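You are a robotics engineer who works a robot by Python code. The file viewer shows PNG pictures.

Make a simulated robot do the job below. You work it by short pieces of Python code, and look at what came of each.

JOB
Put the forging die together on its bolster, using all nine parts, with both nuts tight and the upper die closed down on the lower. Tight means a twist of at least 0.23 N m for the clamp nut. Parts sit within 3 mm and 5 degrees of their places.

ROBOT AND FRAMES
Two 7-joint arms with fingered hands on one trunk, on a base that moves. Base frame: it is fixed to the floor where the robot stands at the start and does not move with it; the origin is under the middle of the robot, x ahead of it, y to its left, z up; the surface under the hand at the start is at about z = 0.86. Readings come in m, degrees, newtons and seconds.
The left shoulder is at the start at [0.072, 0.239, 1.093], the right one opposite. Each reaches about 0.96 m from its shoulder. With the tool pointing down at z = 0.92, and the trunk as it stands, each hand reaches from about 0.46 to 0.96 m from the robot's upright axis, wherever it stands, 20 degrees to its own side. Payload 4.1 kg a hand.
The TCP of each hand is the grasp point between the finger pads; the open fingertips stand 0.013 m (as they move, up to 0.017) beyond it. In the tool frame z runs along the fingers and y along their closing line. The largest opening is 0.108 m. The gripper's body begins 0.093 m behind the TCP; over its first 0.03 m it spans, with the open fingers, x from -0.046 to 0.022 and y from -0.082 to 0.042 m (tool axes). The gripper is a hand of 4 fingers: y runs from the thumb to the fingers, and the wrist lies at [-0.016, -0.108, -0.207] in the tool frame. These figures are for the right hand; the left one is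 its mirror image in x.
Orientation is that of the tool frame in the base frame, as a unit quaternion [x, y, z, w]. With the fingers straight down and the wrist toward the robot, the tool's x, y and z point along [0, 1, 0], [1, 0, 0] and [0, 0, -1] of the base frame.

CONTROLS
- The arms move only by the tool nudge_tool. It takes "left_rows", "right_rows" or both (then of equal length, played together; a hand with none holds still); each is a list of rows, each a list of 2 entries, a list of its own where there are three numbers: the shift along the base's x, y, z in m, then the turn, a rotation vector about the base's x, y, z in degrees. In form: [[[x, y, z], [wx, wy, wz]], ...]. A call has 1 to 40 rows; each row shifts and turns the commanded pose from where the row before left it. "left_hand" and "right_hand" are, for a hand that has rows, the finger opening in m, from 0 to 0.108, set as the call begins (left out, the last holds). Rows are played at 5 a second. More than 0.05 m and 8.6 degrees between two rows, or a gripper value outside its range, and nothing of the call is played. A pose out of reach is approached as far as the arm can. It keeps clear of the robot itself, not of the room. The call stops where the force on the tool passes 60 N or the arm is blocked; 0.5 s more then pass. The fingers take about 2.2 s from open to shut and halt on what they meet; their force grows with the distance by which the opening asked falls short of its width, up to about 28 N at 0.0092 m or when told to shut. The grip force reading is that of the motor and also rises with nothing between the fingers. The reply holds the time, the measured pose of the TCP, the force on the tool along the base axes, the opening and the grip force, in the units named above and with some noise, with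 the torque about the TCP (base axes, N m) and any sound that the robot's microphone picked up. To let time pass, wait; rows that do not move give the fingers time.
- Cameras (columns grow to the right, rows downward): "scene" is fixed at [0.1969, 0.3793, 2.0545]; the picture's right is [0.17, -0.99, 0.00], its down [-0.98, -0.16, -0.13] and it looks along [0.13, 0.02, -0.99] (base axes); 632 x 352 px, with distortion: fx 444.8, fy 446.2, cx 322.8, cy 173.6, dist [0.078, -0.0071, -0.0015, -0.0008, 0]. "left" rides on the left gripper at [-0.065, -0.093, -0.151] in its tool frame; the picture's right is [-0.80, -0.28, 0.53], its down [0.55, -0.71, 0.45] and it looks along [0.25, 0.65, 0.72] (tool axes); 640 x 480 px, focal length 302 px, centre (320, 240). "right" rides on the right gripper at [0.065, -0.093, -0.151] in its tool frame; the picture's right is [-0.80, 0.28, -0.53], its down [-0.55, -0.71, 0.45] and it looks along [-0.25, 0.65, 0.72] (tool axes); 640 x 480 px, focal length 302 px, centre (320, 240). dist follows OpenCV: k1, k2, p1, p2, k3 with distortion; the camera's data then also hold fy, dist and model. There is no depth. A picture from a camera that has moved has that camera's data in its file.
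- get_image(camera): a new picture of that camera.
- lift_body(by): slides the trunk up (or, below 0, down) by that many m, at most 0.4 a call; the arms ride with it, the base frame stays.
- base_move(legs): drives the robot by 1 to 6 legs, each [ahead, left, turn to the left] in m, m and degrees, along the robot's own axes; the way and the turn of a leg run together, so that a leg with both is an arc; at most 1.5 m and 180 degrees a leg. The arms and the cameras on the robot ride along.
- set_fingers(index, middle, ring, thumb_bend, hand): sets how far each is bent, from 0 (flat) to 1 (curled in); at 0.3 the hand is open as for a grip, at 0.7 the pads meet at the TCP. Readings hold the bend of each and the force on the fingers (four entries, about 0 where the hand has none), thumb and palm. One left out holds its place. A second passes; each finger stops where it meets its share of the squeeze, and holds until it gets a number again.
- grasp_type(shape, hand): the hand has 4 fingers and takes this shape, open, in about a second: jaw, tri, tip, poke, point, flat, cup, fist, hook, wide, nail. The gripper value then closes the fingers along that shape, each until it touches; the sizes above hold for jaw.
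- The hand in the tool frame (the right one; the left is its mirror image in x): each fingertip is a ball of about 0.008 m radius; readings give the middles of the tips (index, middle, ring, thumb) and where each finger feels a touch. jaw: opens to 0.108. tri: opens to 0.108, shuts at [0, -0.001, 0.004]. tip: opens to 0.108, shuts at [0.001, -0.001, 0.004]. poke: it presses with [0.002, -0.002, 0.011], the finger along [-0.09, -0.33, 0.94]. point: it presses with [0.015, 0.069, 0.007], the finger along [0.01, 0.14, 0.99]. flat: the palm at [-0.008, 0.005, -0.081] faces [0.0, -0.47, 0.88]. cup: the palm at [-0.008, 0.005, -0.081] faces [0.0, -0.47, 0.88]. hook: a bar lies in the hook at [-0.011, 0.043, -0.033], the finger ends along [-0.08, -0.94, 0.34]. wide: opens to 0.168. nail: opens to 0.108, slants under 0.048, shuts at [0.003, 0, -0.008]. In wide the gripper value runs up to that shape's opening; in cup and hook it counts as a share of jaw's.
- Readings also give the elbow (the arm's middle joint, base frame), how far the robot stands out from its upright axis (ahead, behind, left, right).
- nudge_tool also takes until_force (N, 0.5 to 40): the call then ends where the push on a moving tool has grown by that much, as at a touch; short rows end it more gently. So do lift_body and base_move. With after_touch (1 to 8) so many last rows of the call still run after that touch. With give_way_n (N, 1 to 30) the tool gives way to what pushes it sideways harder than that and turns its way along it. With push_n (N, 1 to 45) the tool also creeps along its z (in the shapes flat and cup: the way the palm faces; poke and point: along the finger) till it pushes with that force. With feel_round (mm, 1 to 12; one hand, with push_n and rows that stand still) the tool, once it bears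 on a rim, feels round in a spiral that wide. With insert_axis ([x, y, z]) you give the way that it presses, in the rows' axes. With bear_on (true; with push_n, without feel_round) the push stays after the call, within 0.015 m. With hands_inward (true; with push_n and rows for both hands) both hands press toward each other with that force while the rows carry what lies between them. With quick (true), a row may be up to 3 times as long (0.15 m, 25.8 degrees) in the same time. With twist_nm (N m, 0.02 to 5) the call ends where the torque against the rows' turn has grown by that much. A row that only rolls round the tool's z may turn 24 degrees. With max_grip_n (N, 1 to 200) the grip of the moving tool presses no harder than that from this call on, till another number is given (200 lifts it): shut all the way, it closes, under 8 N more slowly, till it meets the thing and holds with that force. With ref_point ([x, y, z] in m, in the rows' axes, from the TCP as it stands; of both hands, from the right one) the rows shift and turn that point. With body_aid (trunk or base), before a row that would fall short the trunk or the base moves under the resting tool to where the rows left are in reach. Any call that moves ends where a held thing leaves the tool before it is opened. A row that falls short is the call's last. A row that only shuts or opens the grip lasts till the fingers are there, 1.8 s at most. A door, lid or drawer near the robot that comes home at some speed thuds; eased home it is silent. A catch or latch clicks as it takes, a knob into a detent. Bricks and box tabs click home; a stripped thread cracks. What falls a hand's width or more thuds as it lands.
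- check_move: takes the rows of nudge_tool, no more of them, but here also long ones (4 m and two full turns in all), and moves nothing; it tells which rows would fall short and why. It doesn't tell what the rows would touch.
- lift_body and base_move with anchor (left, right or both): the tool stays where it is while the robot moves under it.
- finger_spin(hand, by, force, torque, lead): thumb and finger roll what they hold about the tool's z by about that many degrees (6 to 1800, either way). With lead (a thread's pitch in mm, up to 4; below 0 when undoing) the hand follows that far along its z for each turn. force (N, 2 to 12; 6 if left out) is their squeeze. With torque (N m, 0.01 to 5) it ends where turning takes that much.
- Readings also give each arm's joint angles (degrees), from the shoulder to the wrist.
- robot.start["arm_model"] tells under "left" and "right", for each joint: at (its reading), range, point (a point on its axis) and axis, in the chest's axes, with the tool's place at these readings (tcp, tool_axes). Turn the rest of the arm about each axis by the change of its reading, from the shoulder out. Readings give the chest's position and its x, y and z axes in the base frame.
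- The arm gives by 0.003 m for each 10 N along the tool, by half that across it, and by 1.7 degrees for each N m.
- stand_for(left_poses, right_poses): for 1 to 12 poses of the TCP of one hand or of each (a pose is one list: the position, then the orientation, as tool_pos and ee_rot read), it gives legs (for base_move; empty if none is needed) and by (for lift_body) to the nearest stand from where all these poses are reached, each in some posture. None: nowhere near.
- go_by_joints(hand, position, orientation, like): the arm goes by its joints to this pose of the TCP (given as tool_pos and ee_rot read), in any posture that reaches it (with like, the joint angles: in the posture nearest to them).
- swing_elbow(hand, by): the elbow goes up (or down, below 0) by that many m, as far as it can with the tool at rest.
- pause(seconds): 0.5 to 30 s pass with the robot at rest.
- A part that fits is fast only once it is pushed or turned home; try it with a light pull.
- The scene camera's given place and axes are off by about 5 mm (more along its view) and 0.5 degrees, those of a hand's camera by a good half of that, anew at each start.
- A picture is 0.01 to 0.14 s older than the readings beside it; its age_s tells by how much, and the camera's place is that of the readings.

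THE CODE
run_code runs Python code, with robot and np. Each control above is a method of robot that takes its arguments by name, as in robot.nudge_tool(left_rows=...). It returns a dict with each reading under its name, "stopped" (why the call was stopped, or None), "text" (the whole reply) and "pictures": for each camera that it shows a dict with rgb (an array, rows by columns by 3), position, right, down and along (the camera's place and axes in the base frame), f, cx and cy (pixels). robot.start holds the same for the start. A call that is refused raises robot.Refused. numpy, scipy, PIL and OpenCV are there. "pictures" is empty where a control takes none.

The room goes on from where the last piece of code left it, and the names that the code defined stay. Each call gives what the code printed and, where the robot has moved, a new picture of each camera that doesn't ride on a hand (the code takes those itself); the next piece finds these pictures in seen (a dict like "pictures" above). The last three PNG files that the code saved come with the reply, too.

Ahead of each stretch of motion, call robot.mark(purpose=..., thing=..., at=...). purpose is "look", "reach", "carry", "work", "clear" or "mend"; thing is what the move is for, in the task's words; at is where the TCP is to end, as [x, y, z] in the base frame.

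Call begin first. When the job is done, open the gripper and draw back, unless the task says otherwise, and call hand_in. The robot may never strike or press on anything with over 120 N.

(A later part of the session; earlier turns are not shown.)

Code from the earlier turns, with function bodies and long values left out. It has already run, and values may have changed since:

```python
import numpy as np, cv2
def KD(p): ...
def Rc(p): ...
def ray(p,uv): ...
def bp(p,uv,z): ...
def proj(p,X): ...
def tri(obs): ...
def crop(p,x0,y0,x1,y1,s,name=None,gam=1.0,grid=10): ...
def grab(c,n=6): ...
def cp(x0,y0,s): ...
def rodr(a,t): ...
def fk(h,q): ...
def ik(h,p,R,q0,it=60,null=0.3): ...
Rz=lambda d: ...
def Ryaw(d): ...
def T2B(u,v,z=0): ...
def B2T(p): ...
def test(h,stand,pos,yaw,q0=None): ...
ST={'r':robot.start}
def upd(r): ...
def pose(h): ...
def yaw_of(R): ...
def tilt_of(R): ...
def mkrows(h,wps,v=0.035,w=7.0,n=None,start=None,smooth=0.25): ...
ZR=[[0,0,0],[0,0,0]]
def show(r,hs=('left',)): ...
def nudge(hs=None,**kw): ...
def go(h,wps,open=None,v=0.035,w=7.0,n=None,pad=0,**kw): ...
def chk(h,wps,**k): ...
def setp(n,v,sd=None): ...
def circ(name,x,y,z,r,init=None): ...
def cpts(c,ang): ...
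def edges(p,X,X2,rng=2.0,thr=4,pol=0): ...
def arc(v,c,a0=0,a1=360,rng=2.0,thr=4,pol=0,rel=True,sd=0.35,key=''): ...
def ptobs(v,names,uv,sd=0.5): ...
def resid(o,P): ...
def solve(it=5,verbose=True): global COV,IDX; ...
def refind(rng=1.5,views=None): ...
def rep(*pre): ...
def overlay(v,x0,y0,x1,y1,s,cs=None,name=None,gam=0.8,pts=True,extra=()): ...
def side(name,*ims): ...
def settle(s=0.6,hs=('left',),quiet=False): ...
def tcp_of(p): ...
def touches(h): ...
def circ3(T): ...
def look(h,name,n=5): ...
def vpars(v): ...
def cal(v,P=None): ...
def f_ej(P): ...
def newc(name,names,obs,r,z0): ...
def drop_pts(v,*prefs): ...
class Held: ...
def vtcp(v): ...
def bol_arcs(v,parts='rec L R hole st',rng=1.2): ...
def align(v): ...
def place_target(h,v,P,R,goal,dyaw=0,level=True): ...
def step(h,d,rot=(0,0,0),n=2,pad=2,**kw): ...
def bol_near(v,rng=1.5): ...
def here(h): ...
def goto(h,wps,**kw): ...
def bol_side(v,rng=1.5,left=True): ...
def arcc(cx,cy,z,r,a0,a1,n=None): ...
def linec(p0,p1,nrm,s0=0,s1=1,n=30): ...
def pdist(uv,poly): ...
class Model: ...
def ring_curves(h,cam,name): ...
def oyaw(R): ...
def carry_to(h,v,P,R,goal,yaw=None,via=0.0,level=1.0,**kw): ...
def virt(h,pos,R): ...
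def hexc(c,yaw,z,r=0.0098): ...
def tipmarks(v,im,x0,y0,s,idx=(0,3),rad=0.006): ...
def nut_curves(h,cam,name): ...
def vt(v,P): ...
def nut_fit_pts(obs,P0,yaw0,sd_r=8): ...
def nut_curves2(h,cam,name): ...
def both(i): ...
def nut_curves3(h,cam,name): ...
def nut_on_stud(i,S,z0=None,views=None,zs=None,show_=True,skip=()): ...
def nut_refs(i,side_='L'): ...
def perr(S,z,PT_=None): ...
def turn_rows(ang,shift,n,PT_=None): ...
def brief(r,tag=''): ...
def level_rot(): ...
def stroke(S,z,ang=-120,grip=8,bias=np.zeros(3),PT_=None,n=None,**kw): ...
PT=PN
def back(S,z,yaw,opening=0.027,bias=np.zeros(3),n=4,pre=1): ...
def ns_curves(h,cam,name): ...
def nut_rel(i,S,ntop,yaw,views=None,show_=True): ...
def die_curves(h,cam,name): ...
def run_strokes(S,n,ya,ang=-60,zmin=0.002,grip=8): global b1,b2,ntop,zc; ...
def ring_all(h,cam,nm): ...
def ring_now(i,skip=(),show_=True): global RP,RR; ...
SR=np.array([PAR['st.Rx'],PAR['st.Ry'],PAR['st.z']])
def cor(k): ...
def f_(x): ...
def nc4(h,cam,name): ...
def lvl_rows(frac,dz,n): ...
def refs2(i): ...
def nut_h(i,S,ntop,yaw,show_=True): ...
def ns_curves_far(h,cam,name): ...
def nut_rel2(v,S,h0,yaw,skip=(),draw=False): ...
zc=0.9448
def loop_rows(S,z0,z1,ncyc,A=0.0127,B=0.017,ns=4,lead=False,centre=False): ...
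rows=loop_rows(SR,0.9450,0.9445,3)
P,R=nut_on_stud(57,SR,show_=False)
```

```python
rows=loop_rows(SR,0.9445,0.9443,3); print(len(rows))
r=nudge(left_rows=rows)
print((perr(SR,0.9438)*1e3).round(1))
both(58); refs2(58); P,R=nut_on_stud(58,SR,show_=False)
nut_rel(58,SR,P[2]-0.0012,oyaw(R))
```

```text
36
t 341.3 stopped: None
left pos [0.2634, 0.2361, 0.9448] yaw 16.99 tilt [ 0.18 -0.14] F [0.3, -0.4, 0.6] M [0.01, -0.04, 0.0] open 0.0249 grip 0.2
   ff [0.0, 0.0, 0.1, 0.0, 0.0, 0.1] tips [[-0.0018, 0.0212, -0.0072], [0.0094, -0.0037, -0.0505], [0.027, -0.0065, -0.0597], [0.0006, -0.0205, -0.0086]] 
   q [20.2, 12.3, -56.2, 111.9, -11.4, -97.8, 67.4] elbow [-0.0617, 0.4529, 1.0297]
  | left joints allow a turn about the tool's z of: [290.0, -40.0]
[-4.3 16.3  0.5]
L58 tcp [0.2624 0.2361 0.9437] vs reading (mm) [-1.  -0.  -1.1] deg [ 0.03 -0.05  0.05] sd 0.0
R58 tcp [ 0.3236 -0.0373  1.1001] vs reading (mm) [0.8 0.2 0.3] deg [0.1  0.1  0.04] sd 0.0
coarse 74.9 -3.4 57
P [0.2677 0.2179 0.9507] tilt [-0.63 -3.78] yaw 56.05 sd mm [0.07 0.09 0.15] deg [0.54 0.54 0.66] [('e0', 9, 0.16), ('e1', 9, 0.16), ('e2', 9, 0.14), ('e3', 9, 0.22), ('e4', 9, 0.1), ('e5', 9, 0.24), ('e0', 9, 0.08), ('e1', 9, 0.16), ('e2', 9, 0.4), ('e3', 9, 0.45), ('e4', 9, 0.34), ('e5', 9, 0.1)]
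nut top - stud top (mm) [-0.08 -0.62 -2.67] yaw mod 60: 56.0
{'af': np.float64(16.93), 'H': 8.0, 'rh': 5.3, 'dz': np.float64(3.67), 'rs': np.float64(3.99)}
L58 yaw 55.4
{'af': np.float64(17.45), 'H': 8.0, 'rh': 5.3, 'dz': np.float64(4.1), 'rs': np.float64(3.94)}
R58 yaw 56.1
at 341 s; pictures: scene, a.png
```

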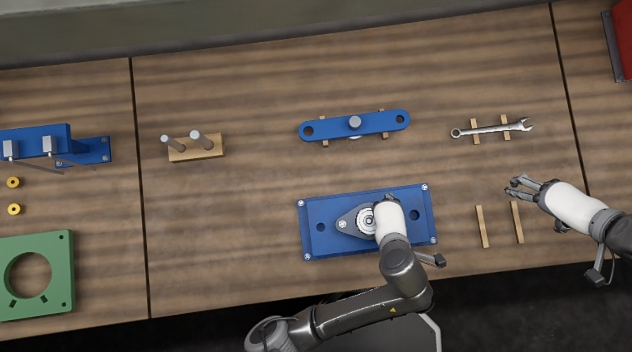

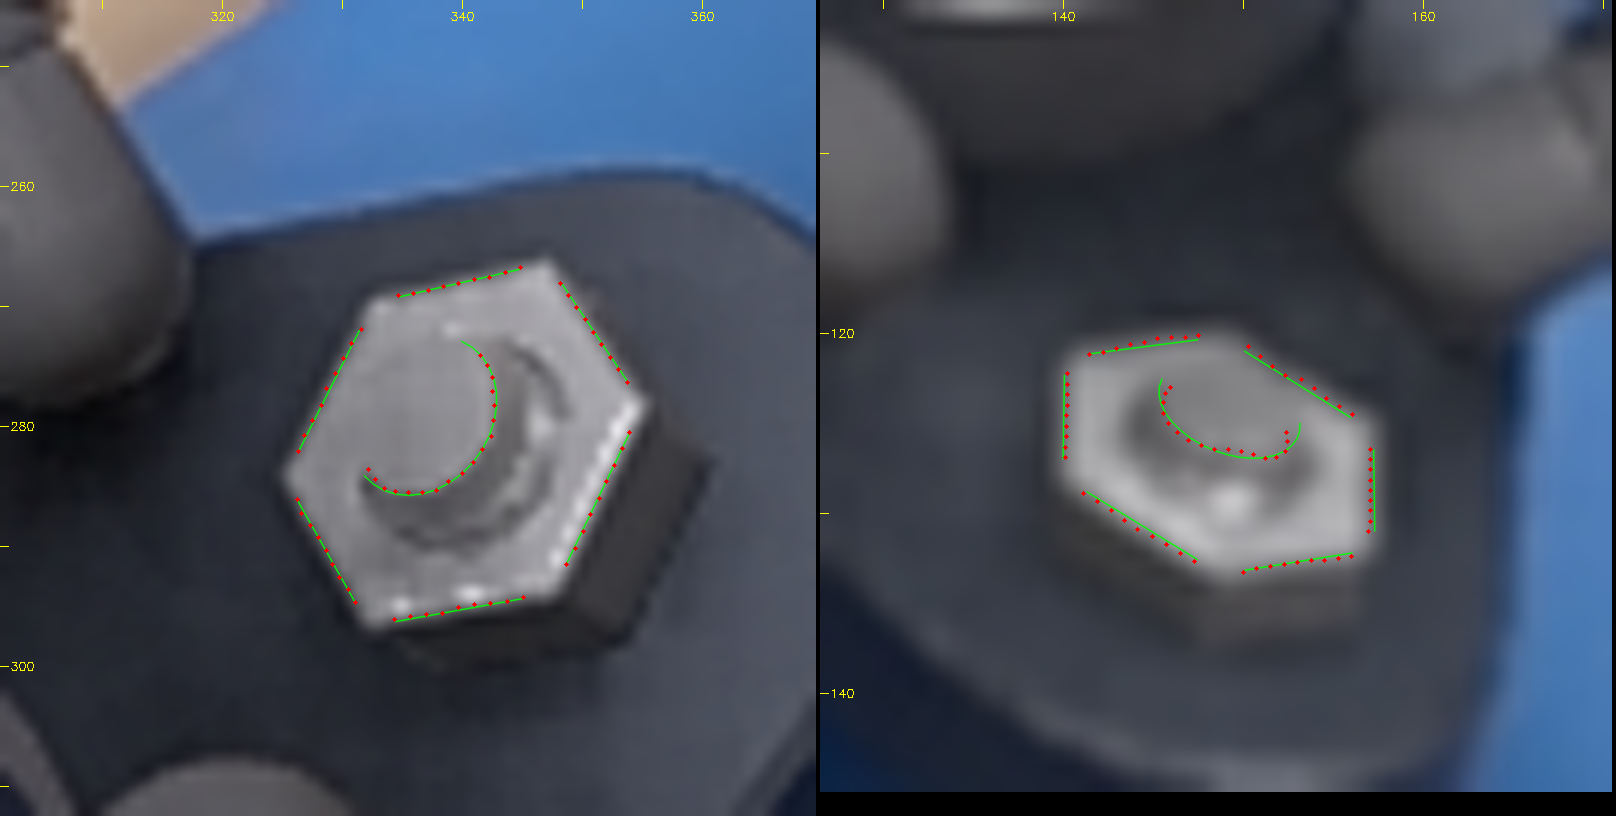

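```python
rows=loop_rows(SR,0.9441,0.9441,2); print(len(rows))
r=nudge(left_rows=rows)
print((perr(SR,0.9438)*1e3).round(1))
both(59); refs2(59); P,R=nut_on_stud(59,SR,show_=False)
nut_rel(59,SR,P[2]-0.0012,oyaw(R))
```

```text
24
t 346.6 stopped: None
left pos [0.2626, 0.2369, 0.9452] yaw 16.99 tilt [ 0.18 -0.14] F [0.2, -0.5, -0.7] M [0.01, -0.02, -0.01] open 0.025 grip 0.0
   ff [0.0, 0.1, 0.1, 0.1, 0.0, 0.1] tips [[-0.0016, 0.0207, -0.0076], [0.0094, -0.0037, -0.0505], [0.027, -0.0065, -0.0597], [0.0006, -0.0205, -0.0086]] 
   q [20.0, 12.2, -56.1, 112.2, -11.6, -98.0, 67.2] elbow [-0.0617, 0.452, 1.0287]
  | left joints allow a turn about the tool's z of: [290.0, -40.0]
[-5.1 16.7  1.4]
L59 tcp [0.2616 0.236  0.9451] vs reading (mm) [-1.  -0.9 -0.1] deg [-0.08  0.04 -0.05] sd 0.0
R59 tcp [ 0.3236 -0.0373  1.1   ] vs reading (mm) [0.8 0.2 0.3] deg [0.1  0.11 0.04] sd 0.0
coarse 74.7 -3.4 45
P [0.2679 0.2183 0.9503] tilt [-1.33 -4.19] yaw 46.47 sd mm [0.08 0.09 0.16] deg [0.59 0.59 0.7 ] [('e0', 9, 0.1), ('e1', 9, 0.2), ('e2', 9, 0.26), ('e3', 9, 0.35), ('e4', 9, 0.12), ('e5', 9, 0.4), ('e0', 9, 0.19), ('e1', 9, 0.09), ('e2', 9, 0.45), ('e3', 9, 0.56), ('e4', 9, 0.42), ('e5', 9, 0.24)]
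nut top - stud top (mm) [ 0.05 -0.17 -3.04] yaw mod 60: 46.5
{'af': np.float64(17.06), 'H': 8.0, 'rh': 5.3, 'dz': np.float64(3.86), 'rs': np.float64(4.01)}
L59 yaw 46.5
{'af': np.float64(17.57), 'H': 8.0, 'rh': 5.3, 'dz': np.float64(4.17), 'rs': np.float64(4.0)}
R59 yaw 47.7
at 347 s; pictures: scene, a.png
```

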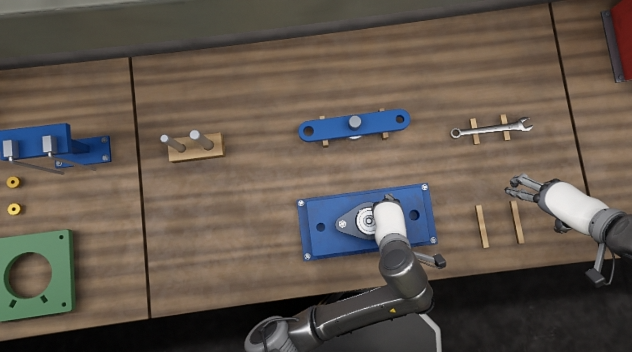

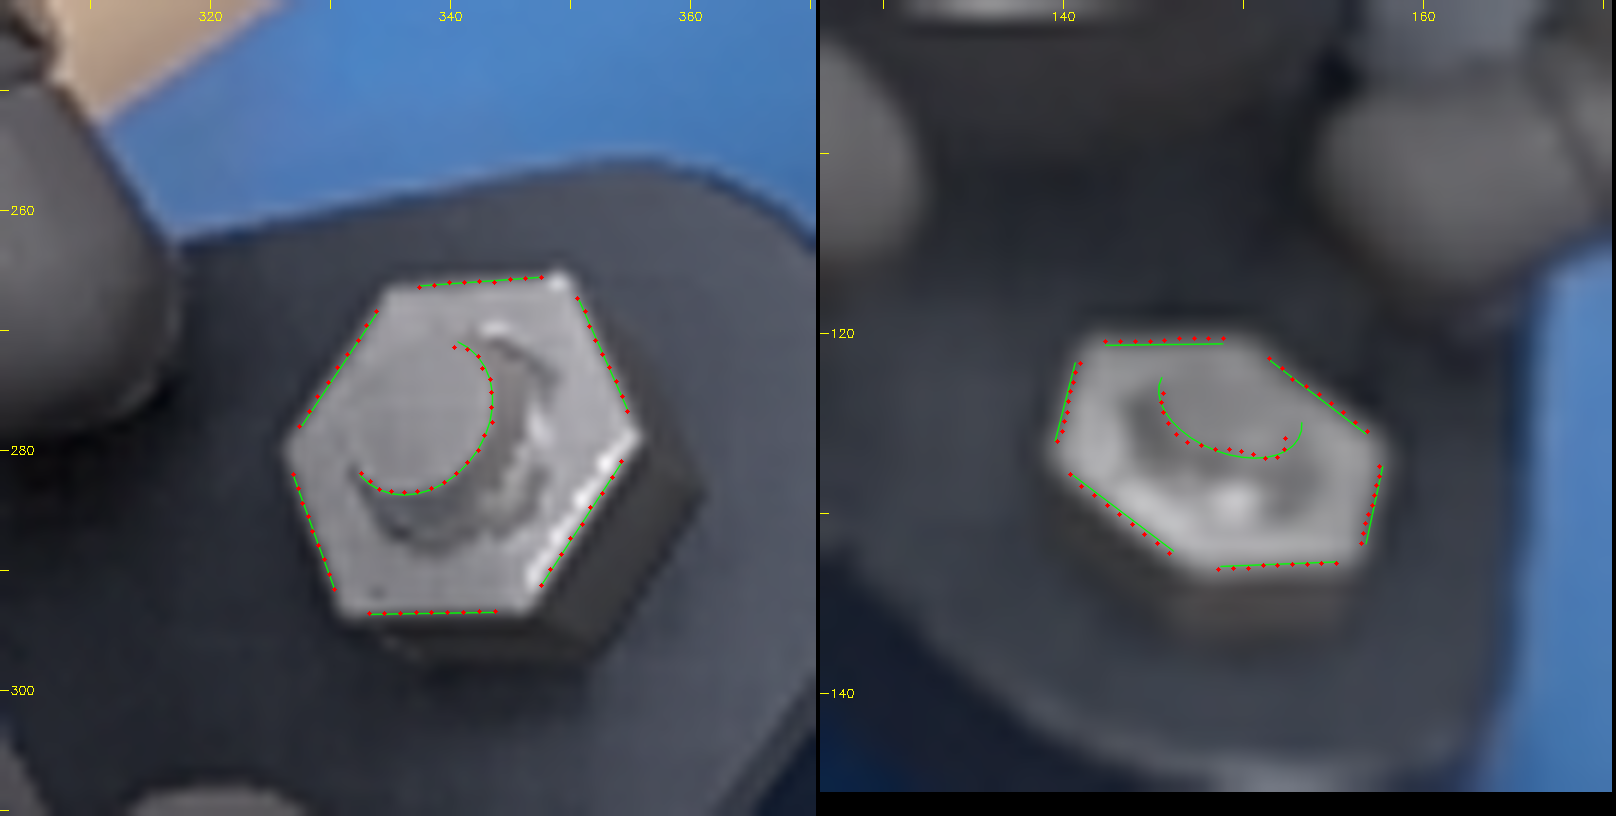

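```python
robot.mark(purpose="work",thing="second nut (tighten)",at=[float(SR[0]),float(SR[1]),0.942])
zc=0.9428; Rg=Ryaw(46.5); tg=np.array([SR[0],SR[1],zc])-Rg@PT
t,Rt=here('left')
r=goto('left',[(np.array([tg[0]+0.0005,tg[1]+0.003,t[2]-0.0003]),Ryaw(30)),(tg,Rg)],n=5,pad=1)
print((perr(SR,zc)*1e3).round(1))
both(60); refs2(60); P,R=nut_on_stud(60,SR)
t,Rt=vtcp('L60'); print('nut in tool',(Rt.T@(np.array([P[0],P[1],0.9495])-t)*1e3).round(1),(Rt.T@(np.array([SR[0],SR[1],0.9495])-t)*1e3).round(1), t)
```

```text
t 348.0 stopped: None
left pos [0.2662, 0.2197, 0.9414] yaw 46.72 tilt [-0.11  0.04] F [-0.2, -0.7, 1.4] M [0.03, -0.03, 0.02] open 0.0268 grip 0.1
   ff [1.3, 0.1, 0.0, 0.0, 0.1, 0.0] tips [[-0.0016, 0.0207, -0.0076], [0.0094, -0.0037, -0.0505], [0.027, -0.0065, -0.0597], [-0.0002, -0.0205, -0.0091]] 
   q [20.4, -1.2, -53.0, 98.9, -23.4, -112.1, 85.5] elbow [-0.0527, 0.3657, 1.0275]
  | left_touch: [[-0.0052, 0.0178, 0.0013], -, -, -]
  | left joints allow a turn about the tool's z of: [310.0, -10.0]
   miss mm [-1.1 -0.3 -1. ]
[-1.1 -0.3 -1. ]
L60 tcp [0.2648 0.218  0.9422] vs reading (mm) [-1.4 -1.7  0.8] deg [ 0.13  0.02 -0.07] sd 0.0
R60 tcp [ 0.324  -0.0375  1.0998] vs reading (mm) [0.8 0.2 0.3] deg [0.1  0.12 0.06] sd 0.0
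coarse 69.7 -3.8 45
P [0.2681 0.2188 0.9491] tilt [-0.1  -2.21] yaw 46.96 sd mm [0.06 0.28 0.34] deg [0.47 0.67 0.76] [('e0', 9, 0.31), ('e1', 9, 0.19), ('e2', 9, 0.19), ('e3', 9, 0.26), ('e4', 9, 0.17), ('e5', 9, 0.34), ('e0', 9, 0.36), ('e1', 9, 0.58), ('e2', 9, 0.56), ('e3', 9, 0.33), ('e4', 9, 0.39), ('e5', 9, 0.12)]
nut top - stud top (mm) [ 0.23  0.31 -4.2 ] yaw mod 60: 47.0
nut in tool [-1.4  1.1 -7.8] [-1.5  0.7 -7.8] [0.2662 0.219  0.9417]
at 348 s; pictures: scene, a.png
```

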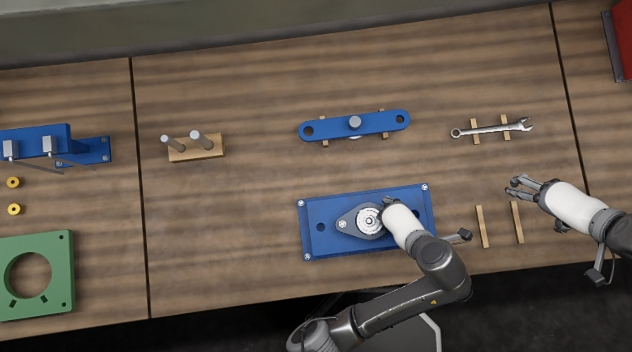

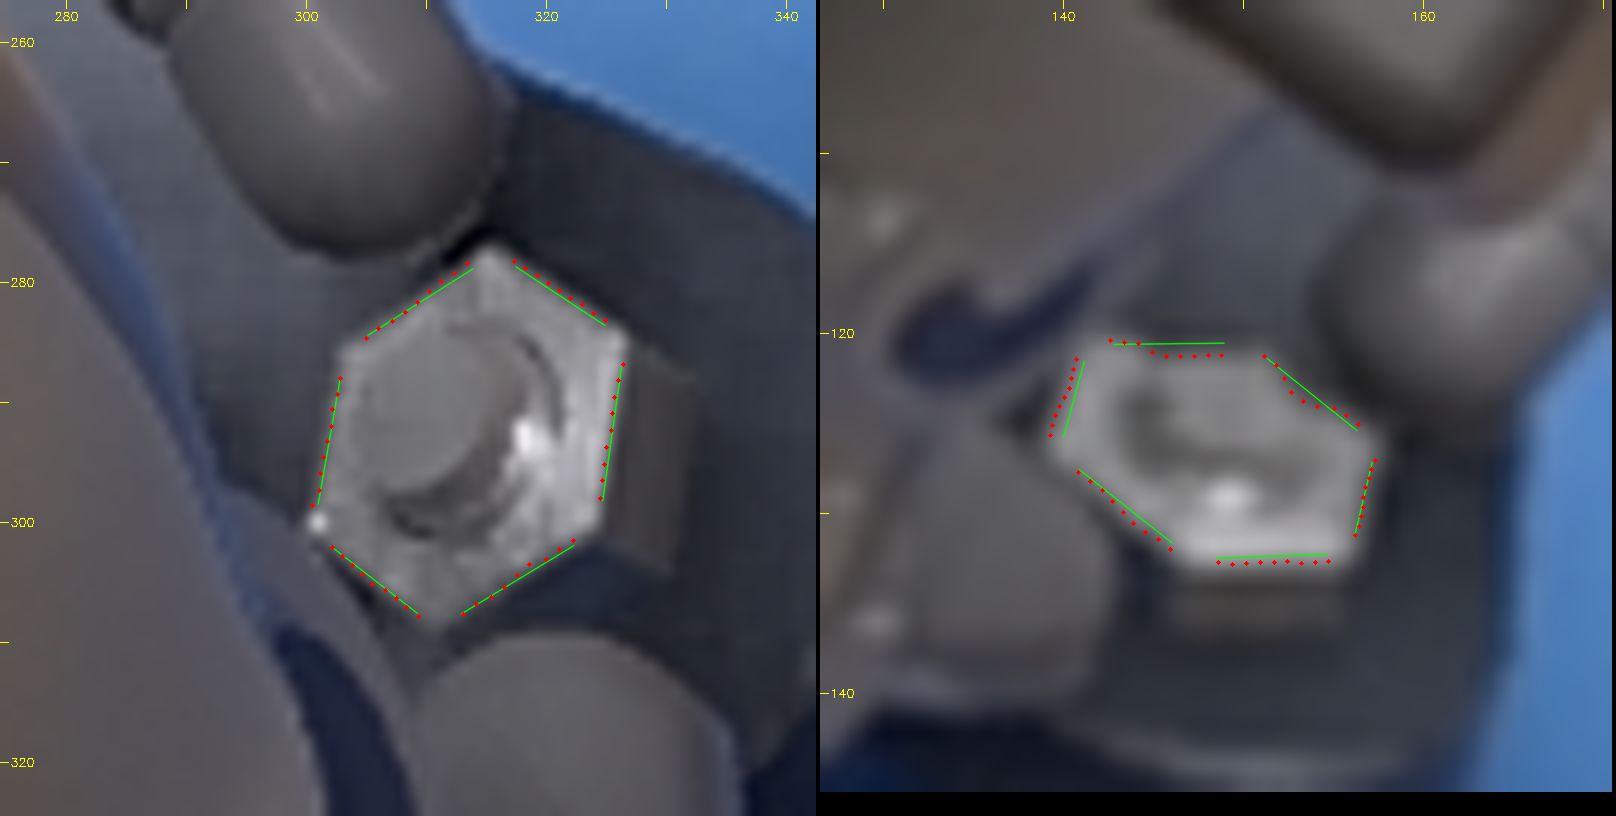

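```python
r=nudge(left_rows=[[[0.0003,0.0003,0.0002],[0,0,0]]]+[ZR]*4,left_hand=0.0,max_grip_n=18)
print(r.get('left_touch'))
if r['left_opening']>0.006 and np.linalg.norm(r['left_wrist_force'])<10:
    rows=turn_rows(-45,np.zeros(3),15)
    r=nudge(left_rows=rows,twist_nm=0.30); print(r.get('left_touch'))
    r=upd(robot.pause(seconds=0.6)); print(r['text'])
both(61); refs2(61); P,R=nut_on_stud(61,SR)
```

```text
t 350.3 stopped: None
left pos [0.2671, 0.2191, 0.9422] yaw 46.57 tilt [-0.26 -0.02] F [-0.5, -0.4, 2.8] M [0.01, 0.0, 0.04] open 0.0134 grip 18.2
   ff [14.6, 0.1, 0.0, 0.0, 16.0, 0.0] tips [[-0.0022, 0.0125, -0.0082], [0.0097, -0.003, -0.0633], [0.0278, -0.0048, -0.0705], [-0.0011, -0.0131, -0.0091]] 
   q [20.5, -1.2, -52.9, 98.8, -23.2, -112.0, 85.3] elbow [-0.0527, 0.3657, 1.0275]
  | left_touch: [[-0.0022, 0.009, -0.007], -, -, [0.0006, -0.0086, -0.0056]]
  | left joints allow a turn about the tool's z of: [310.0, -10.0]
[[-0.0022, 0.009, -0.007], None, None, [0.0006, -0.0086, -0.0056]]
t 354.4 stopped: None
left pos [0.2676, 0.2223, 0.9426] yaw 1.78 tilt [0.24 0.25] F [-1.4, 3.4, 3.9] M [-0.02, -0.03, 0.03] open 0.0108 grip 17.8
   ff [16.7, 0.1, 0.0, 0.0, 14.8, 0.0] tips [[-0.0034, 0.0133, -0.0076], [0.0097, -0.003, -0.0633], [0.0278, -0.0048, -0.0705], [-0.0011, -0.0131, -0.0091]] 
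   q [22.3, 16.0, -57.9, 113.5, -4.5, -90.0, 58.4] elbow [-0.0541, 0.4775, 1.0381]
  | left_touch: [[-0.002, 0.0101, -0.0014], -, -, [-0.0049, -0.0092, -0.0009]]
  | left joints allow a turn about the tool's z of: [270.0, -50.0]
[[-0.002, 0.0101, -0.0014], None, None, [-0.0049, -0.0092, -0.0009]]
t: 355.0
left_tool_pos: [0.2676, 0.2224, 0.9426]
left_ee_rot: [0.696, 0.718, 0.002, 0.001]
left_wrist_force: [-1.8, 3.1, 5.6]
left_mean force: [-1.31, 3.42, 4.46]
left_moment: [-0.08, 0.0, 0.03]
left_opening: 0.0108
left_grasp_force: 17.9
left_shape: nail
left_bend: [0.72, 1.0, 1.0, 0.28]
left_finger forces: [16.5, 0.0, 0.1, 0.0, 14.9, 0.0]
left_fingertips: [[-0.0034, 0.0133, -0.0076], [0.0097, -0.003, -0.0633], [0.0278, -0.0048, -0.0705], [-0.0011, -0.0131, -0.0091]]
left_touch: [[-0.002, 0.0104, -0.0009], -, -, [-0.0052, -0.0092, -0.0013]]
left_joint angles: [22.3, 16.0, -57.9, 113.5, -4.5, -89.9, 58.4]
left_elbow: [-0.0541, 0.4775, 1.0381]
right_tool_pos: [0.3229, -0.0372, 1.0996]
right_ee_rot: [0.331, 0.944, -0.004, 0.007]
right_wrist_force: [-0.6, 0.0, 0.7]
right_mean force: [0.16, 0.04, 0.08]
right_moment: [-0.02, -0.01, -0.01]
right_opening: 0.1055
right_grasp_force: 0.0
right_shape: tri
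right_bend: [0.31, 0.3, 0.95, 0.31]
right_finger forces: [0.0, 0.1, 0.0, 0.1, 0.1, 0.1]
right_fingertips: [[0.0099, 0.0591, 0.0042], [-0.0087, 0.0624, 0.0038], [-0.027, -0.0071, -0.0597], [-0.0069, -0.0613, 0.0016]]
right_joint angles: [96.3, 82.2, -119.8, 114.9, -92.7, 17.7, -170.8]
right_elbow: [0.1343, -0.3644, 1.5065]
trunk travel left (down, up): [-0.886, 0.054]
robot x, y, heading: [-0.2307, 0.1362, 9.8]
stands out: [0.594, 0.289, 0.378, 0.637]
chest position: [-0.2299, 0.1332, 1.3797]
chest axes: [[0.9854, 0.17, -0.0028], [-0.17, 0.9854, 0.0008], [0.0029, -0.0003, 1.0]]
L61 tcp [0.2681 0.2227 0.9428] vs reading (mm) [0.5 0.3 0.2] deg [ 0.13  0.03 -0.07] sd 0.0
R61 tcp [ 0.3237 -0.037   1.0999] vs reading (mm) [0.8 0.2 0.3] deg [0.08 0.12 0.04] sd 0.0
coarse 42.0 -3.8 39
P [0.2685 0.2185 0.9493] tilt [-1.85 -3.3 ] yaw 41.16 sd mm [0.1  0.09 0.15] deg [0.57 0.77 0.91] [('e0', 6, 0.46), ('e1', 8, 0.22), ('e3', 8, 0.17), ('e4', 9, 0.14), ('e5', 4, 0.29), ('e0', 3, 0.81), ('e1', 9, 0.13), ('e2', 4, 0.38), ('e3', 8, 0.65), ('e4', 9, 0.2), ('e5', 3, 0.51)]
nut top - stud top (mm) [ 0.65  0.03 -4.01] yaw mod 60: 41.2
at 355 s; pictures: scene, a.png
```

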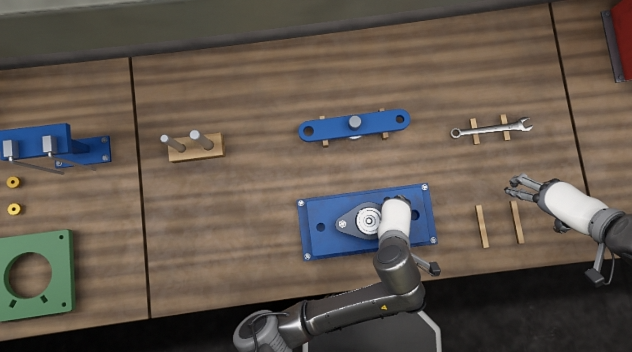

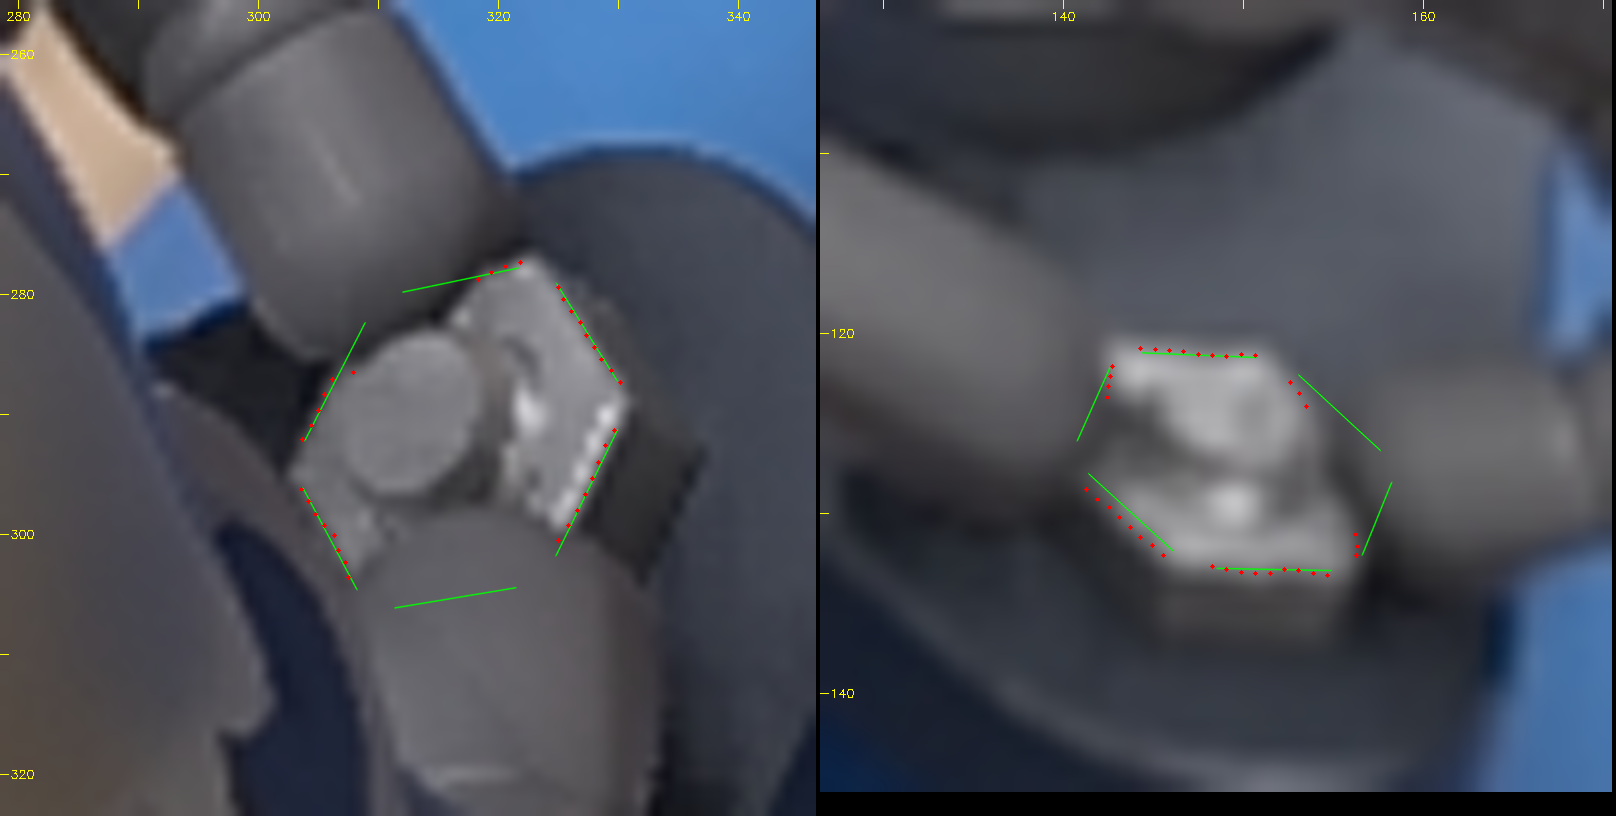

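```python
zc=0.9428
e=back(SR,zc,42,opening=0.026,bias=np.array([-0.0005,0,-0.0004]),n=4)
both(62); refs2(62); P,R=nut_on_stud(62,SR,show_=False); nut_rel(62,SR,P[2],oyaw(R))
t,Rt=vtcp('L62'); print('nut in tool',(Rt.T@(np.array([SR[0],SR[1],0.9495])-t)*1e3).round(1), t)
print(ST['r'].get('left_touch'),ST['r']['left_fingertips'])
```

```text
back err [-0.1 -3.1  0.5] F [1.4, -0.3, 3.0] yaw 41.3 
L62 tcp [0.2664 0.2155 0.9428] vs reading (mm) [-0.5 -1.4 -0.8] deg [ 0.19 -0.04  0.08] sd 0.0
R62 tcp [ 0.3233 -0.0376  1.1001] vs reading (mm) [-0.1  0.4  0.7] deg [0.07 0.08 0.11] sd 0.0
coarse 58.4 -3.8 42
P [0.2684 0.2188 0.9492] tilt [ 0.16 -3.29] yaw 41.66 sd mm [0.08 0.29 0.36] deg [0.5  0.67 0.8 ] [('e0', 9, 0.18), ('e1', 9, 0.22), ('e2', 8, 0.37), ('e3', 9, 0.18), ('e4', 9, 0.17), ('e5', 9, 0.25), ('e0', 8, 0.42), ('e1', 9, 0.47), ('e2', 9, 0.66), ('e3', 9, 0.61), ('e4', 9, 0.46), ('e5', 9, 0.15)]
nut top - stud top (mm) [ 0.53  0.3  -4.15] yaw mod 60: 41.7
{'af': np.float64(16.88), 'H': 8.0, 'rh': 5.3, 'dz': np.float64(4.06), 'rs': np.float64(4.04)}
L62 yaw 42.4
{'af': np.float64(17.33), 'H': 8.0, 'rh': 5.3, 'dz': np.float64(4.68), 'rs': np.float64(4.0)}
R62 yaw 41.8
nut in tool [ 0.9  2.3 -7. ] [0.2668 0.2163 0.9425]
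[[-0.0052, 0.0182, 0.0017], None, None, None] [[-0.0014, 0.02, -0.0067], [0.0095, -0.0044, -0.0512], [0.0268, -0.0083, -0.0602], [0.0004, -0.0209, -0.0088]]
at 358 s; pictures: scene, a.png
```

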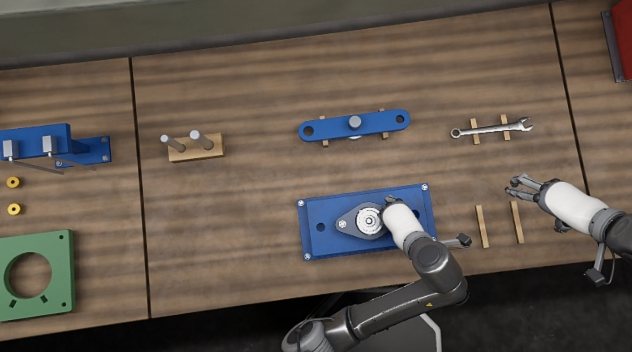

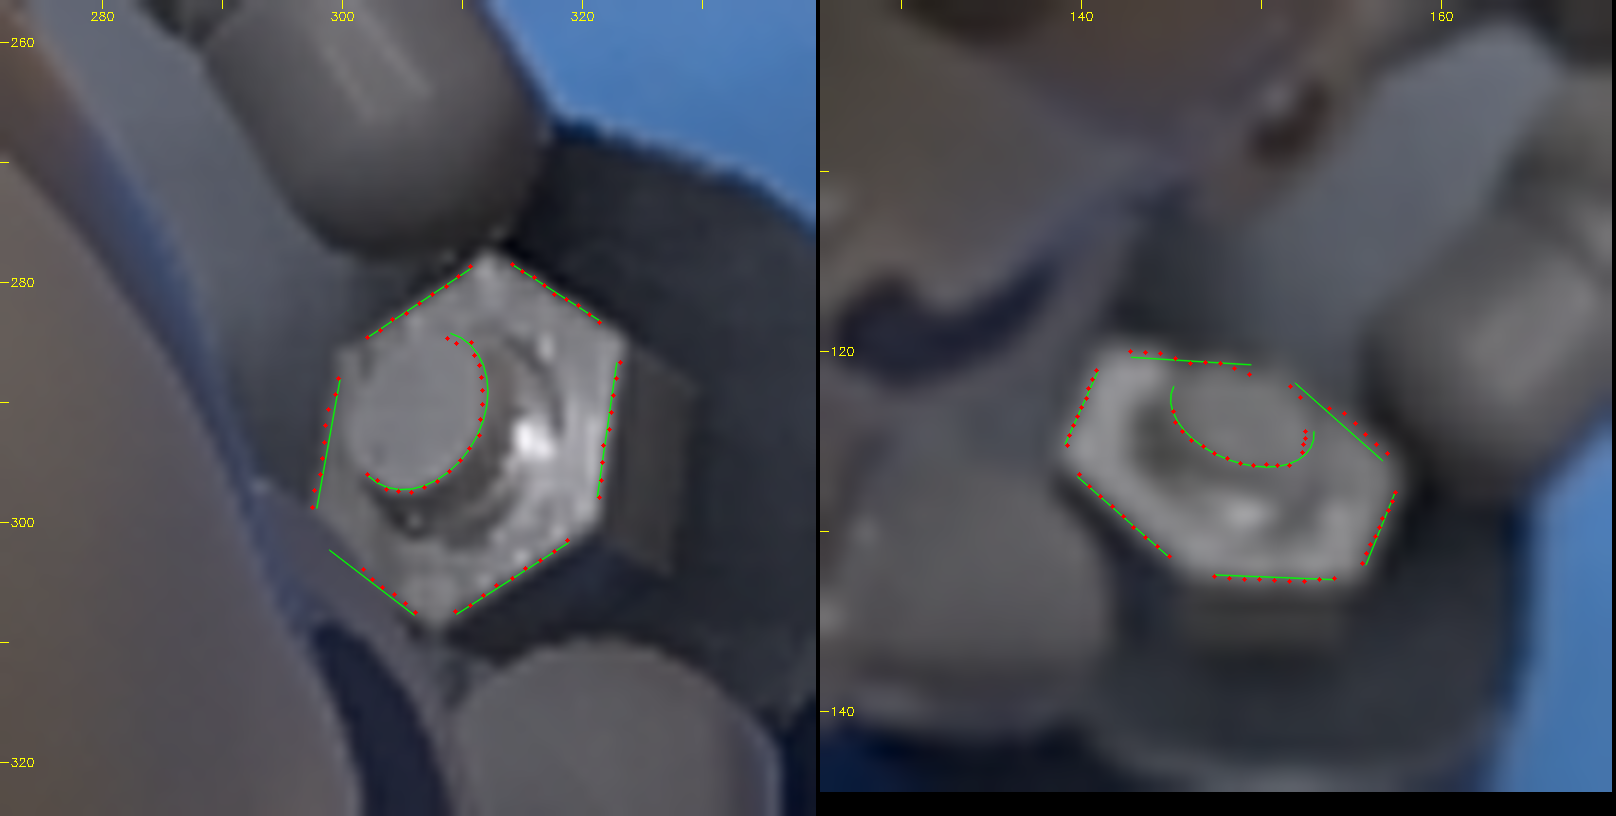

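```python
r=nudge(left_rows=[[[0.0002,0.0030,0.0005],[0,0,0]]]+[ZR]*4,left_hand=0.0,max_grip_n=200)
print((perr(SR,zc)*1e3).round(1))
if r['left_opening']>0.005 and np.linalg.norm(r['left_wrist_force'])<10:
    rows=turn_rows(-32,np.array([0,-0.0008,0]),8)
    r=nudge(left_rows=rows,twist_nm=0.28)
both(63); refs2(63); P,R=nut_on_stud(63,SR)
```

```text
t 359.0 stopped: None
left pos [0.2675, 0.2198, 0.9435] yaw 42.10 tilt [-0.01  0.26] F [-1.8, 0.0, 1.4] M [-0.06, 0.05, 0.0] open 0.0132 grip 28.4
   ff [22.6, 0.0, 0.0, 0.1, 23.9, 0.0] tips [[-0.0029, 0.0128, -0.0089], [0.0089, -0.0045, -0.0576], [0.0259, -0.007, -0.065], [-0.0013, -0.0145, -0.0088]] 
   q [20.1, 0.3, -53.5, 100.7, -22.5, -109.9, 82.2] elbow [-0.0558, 0.3732, 1.0277]
  | left_touch: [[-0.0012, 0.0094, -0.0049], -, -, [0.0019, -0.0073, -0.0037]]
  | left joints allow a turn about the tool's z of: [310.0, -10.0]
[ 0.1  0.3 -0.1]
t 361.1 stopped: None
left pos [0.2679, 0.2197, 0.9435] yaw 10.07 tilt [-0.09  0.07] F [-2.7, 4.1, 2.9] M [-0.04, 0.03, 0.09] open 0.0112 grip 27.3
   ff [23.0, 0.0, 0.0, 0.0, 25.4, 0.1] tips [[-0.0033, 0.0128, -0.0085], [0.0085, -0.0022, -0.0644], [0.0274, -0.0036, -0.0703], [-0.0013, -0.0145, -0.0088]] 
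   q [21.2, 12.0, -56.9, 111.2, -9.1, -94.7, 62.7] elbow [-0.0535, 0.4514, 1.0349]
  | left_touch: [[-0.0012, 0.009, -0.0051], -, -, [0.0021, -0.009, -0.0033]]
  | left joints allow a turn about the tool's z of: [280.0, -40.0]
L63 tcp [0.267  0.2207 0.9433] vs reading (mm) [-0.9  1.  -0.2] deg [ 0.2   0.03 -0.05] sd 0.0
R63 tcp [ 0.323  -0.0374  1.1006] vs reading (mm) [-0.2  0.3  1.3] deg [0.08 0.07 0.04] sd 0.0
coarse 44.6 -4.6 15
P [0.2678 0.2179 0.9499] tilt [ 3.12 -0.82] yaw 15.03 sd mm [0.1  0.12 0.17] deg [0.59 0.97 0.98] [('e0', 4, 0.65), ('e1', 4, 0.63), ('e2', 3, 0.66), ('e4', 9, 0.2), ('e5', 9, 0.24), ('e1', 9, 0.21), ('e2', 7, 0.15), ('e3', 1, 0.14), ('e4', 9, 0.5), ('e5', 9, 0.1)]
nut top - stud top (mm) [-0.05 -0.57 -3.47] yaw mod 60: 15.0
at 361 s; pictures: scene, a.png
```

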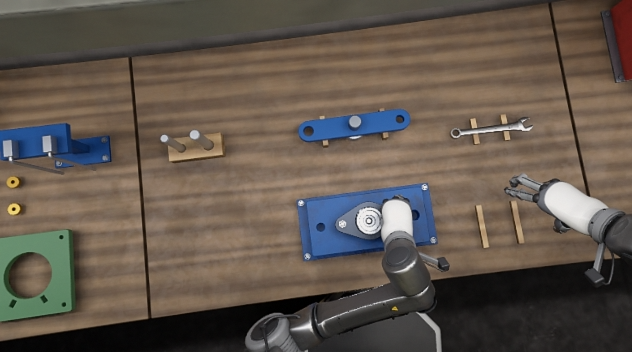

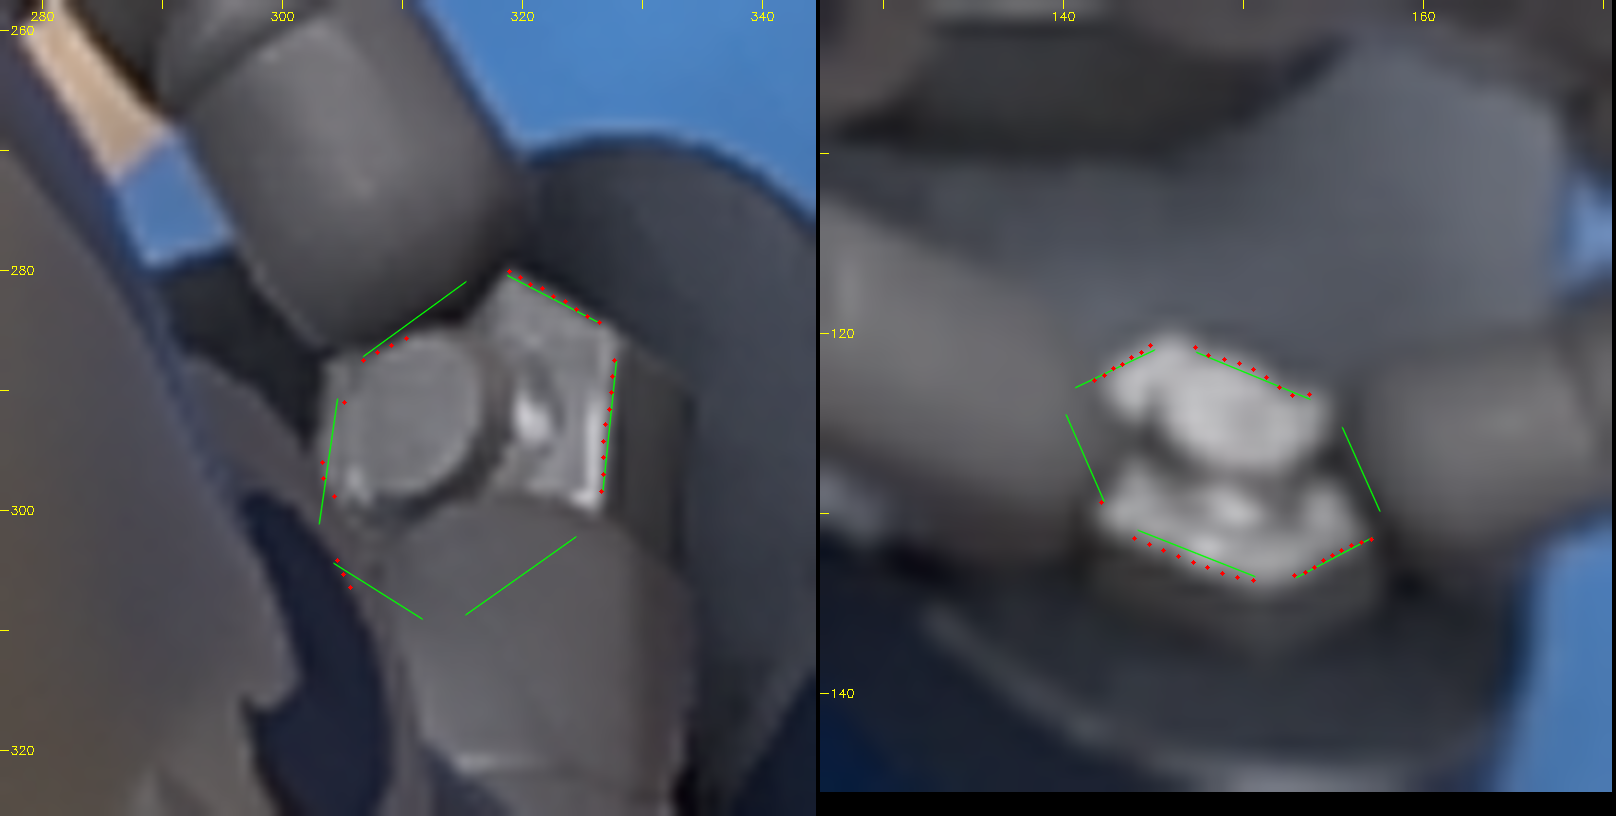

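```python
rows=turn_rows(-30,np.array([-0.0003,0.0003,-0.0002]),7)
r=nudge(left_rows=rows,twist_nm=0.19)
both(64); refs2(64); P,R=nut_on_stud(64,SR)
```

```text
t 363.0 stopped: None
left pos [0.2687, 0.2202, 0.9432] yaw -19.95 tilt [ 0.07 -0.09] F [0.0, 1.4, 0.0] M [-0.05, -0.01, 0.13] open 0.0104 grip 28.4
   ff [24.0, 0.0, 0.0, 0.0, 23.7, 0.0] tips [[-0.0033, 0.0128, -0.0085], [0.0085, -0.0022, -0.0644], [0.0274, -0.0036, -0.0703], [-0.0002, -0.014, -0.0082]] 
   q [25.2, 23.3, -58.1, 116.8, 9.4, -78.5, 43.0] elbow [-0.0388, 0.5237, 1.0573]
  | left_touch: [[-0.0038, 0.0093, -0.0041], -, -, [0.002, -0.0085, -0.0018]]
  | left joints allow a turn about the tool's z of: [250.0, -70.0]
L64 tcp [0.2684 0.2207 0.9427] vs reading (mm) [-0.3  0.5 -0.5] deg [0.19 0.04 0.1 ] sd 0.0
R64 tcp [ 0.3245 -0.0377  1.0999] vs reading (mm) [ 2.2 -0.5  1.2] deg [0.12 0.15 0.09] sd 0.0
coarse 47.7 -4.6 48
P [0.2677 0.218  0.9496] tilt [ 1.58 -3.04] yaw 49.05 sd mm [0.09 0.06 0.11] deg [0.63 0.81 1.01] [('e0', 7, 0.37), ('e1', 3, 0.36), ('e2', 1, 0.85), ('e3', 9, 0.2), ('e4', 9, 0.19), ('e5', 3, 1.05), ('e0', 8, 0.25), ('e1', 9, 0.11), ('e2', 5, 0.55), ('e3', 9, 0.36), ('e4', 9, 0.1)]
nut top - stud top (mm) [-0.09 -0.5  -3.74] yaw mod 60: 49.0
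at 363 s; pictures: scene, a.png
```

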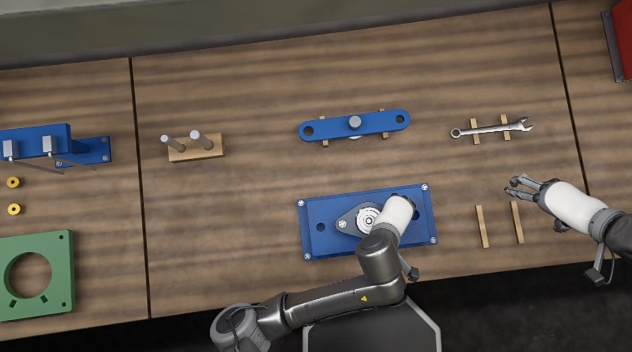

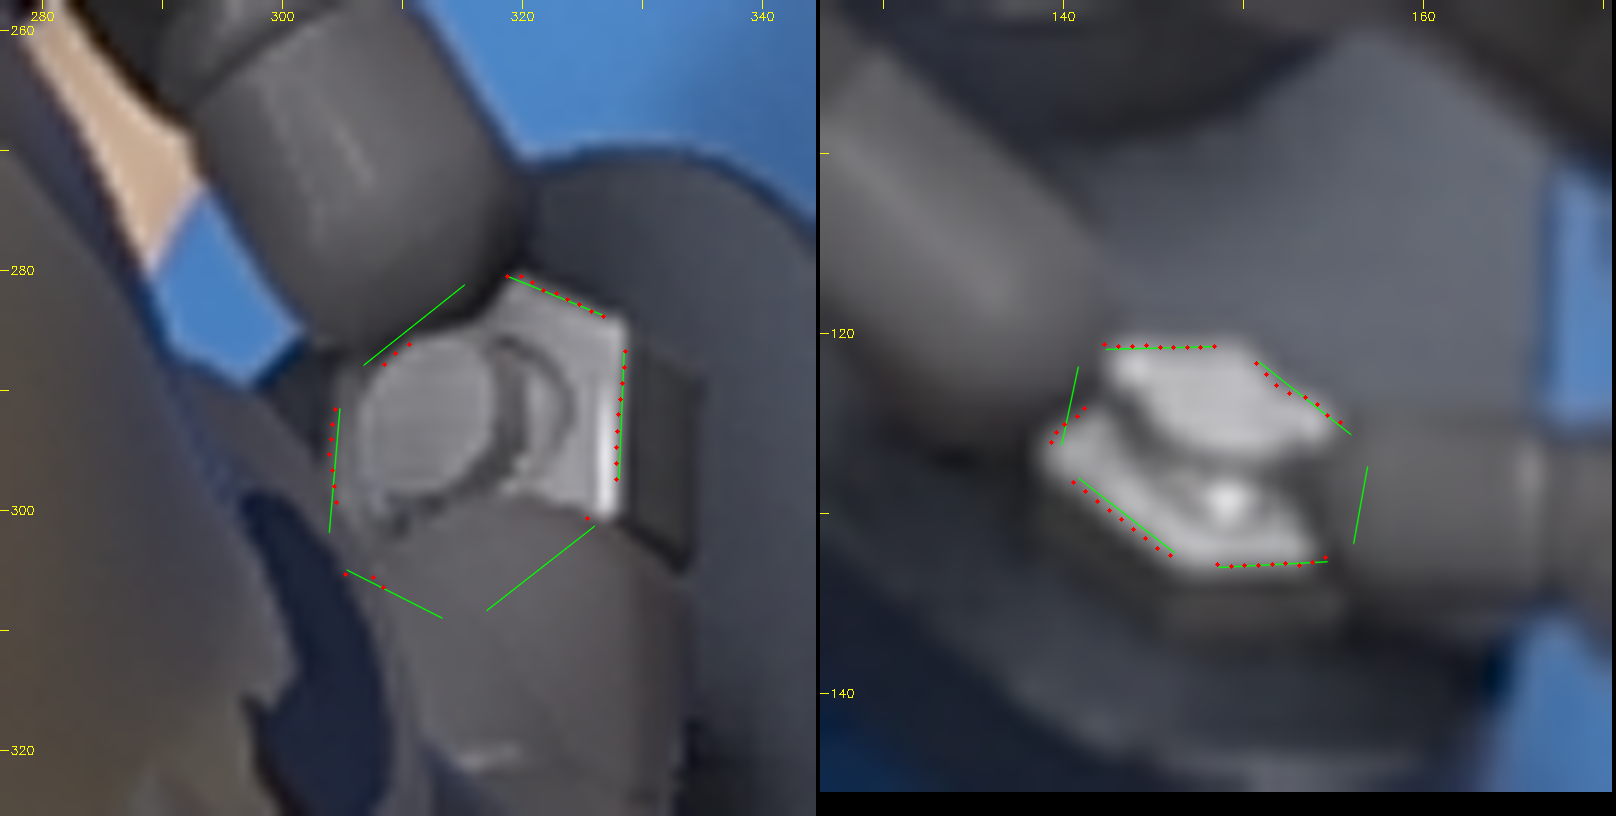

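```python
def tight_stroke(S,y0,y1,tw,i,zc=0.9431,bias=np.array([-0.0003,-0.002,-0.0003]),refs=None,do_back=True):
    if do_back: e=back(S,zc+0.0003,y0,opening=0.026,bias=bias,n=5)
    e=perr(S,zc)
    r=upd(robot.nudge_tool(left_rows=[[(-0.9*e).tolist(),[0,0,0]]]+[ZR]*4,left_hand=0.0,max_grip_n=200)); brief(r,'closed err %s'%(perr(S,zc)*1e3).round(1))
    if r['left_opening']>0.005 and np.linalg.norm(r['left_wrist_force'])<10:
        a=y1-yaw_of(pose('left')[1])
        r=nudge(left_rows=turn_rows(a,np.array([-0.0003,-0.0005,-0.0002]),int(abs(a)/4.3)+1),twist_nm=tw)
    both(i); (refs or refs2)(i); return nut_on_stud(i,S)
P,R=tight_stroke(SR,47,-20,0.27,65)
```

```text
back err [-0.8  0.4  0.3] F [0.7, 0.6, -0.6] yaw 46.7 
closed err [ 0.6 -0.9  0.1] t 366.9 yaw 46.7 F [-0.8, -2.0, 3.4] Mz -0.01 open 0.006 ff 24.8 26.8 [[0.0028, 0.0082, -0.001], [0.0045, -0.0093, 0.0007]] 
t 369.6 stopped: stopped in row 7 (left hand): the torque grew by the amount asked; the commanded pose is now the measured one
left pos [0.268, 0.219, 0.9452] yaw 24.59 tilt [-0.12 -0.19] F [-0.4, -1.9, 0.2] M [-0.03, 0.05, 0.01] open 0.0044 grip 27.9
   ff [25.1, 0.0, 0.1, 0.0, 25.9, 0.0] tips [[-0.002, 0.012, -0.0063], [0.0092, -0.0025, -0.0626], [0.0267, -0.0049, -0.0709], [-0.0007, -0.0133, -0.0072]] 
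   q [20.4, 6.6, -55.9, 107.2, -16.0, -102.1, 71.8] elbow [-0.0526, 0.4169, 1.0287]
  | left_touch: [[0.0025, 0.0093, -0.0006], -, -, [0.0044, -0.0077, -0.0002]]
  | left joints allow a turn about the tool's z of: [290.0, -30.0]
  | stopped in row 7 (left hand): the torque grew by the amount asked; the commanded pose is now the measured one
L65 tcp [0.2667 0.2185 0.9444] vs reading (mm) [-1.3 -0.5 -0.8] deg [ 0.16 -0.15  0.04] sd 0.0
R65 tcp [ 0.3248 -0.0376  1.1   ] vs reading (mm) [ 2.1 -0.5  1.3] deg [0.19 0.01 0.12] sd 0.0
coarse 35.2 -5.0 27
P [0.2677 0.2177 0.9499] tilt [2.7  1.93] yaw 32.96 sd mm [0.1  0.19 0.26] deg [0.59 1.22 1.08] [('e0', 5, 0.46), ('e1', 4, 0.39), ('e2', 3, 0.35), ('e4', 8, 0.22), ('e5', 7, 0.28), ('e0', 2, 0.72), ('e1', 9, 0.48), ('e2', 4, 0.06), ('e4', 9, 0.71), ('e5', 8, 0.32)]
nut top - stud top (mm) [-0.13 -0.73 -3.49] yaw mod 60: 33.0
at 370 s; pictures: scene, a.png
```

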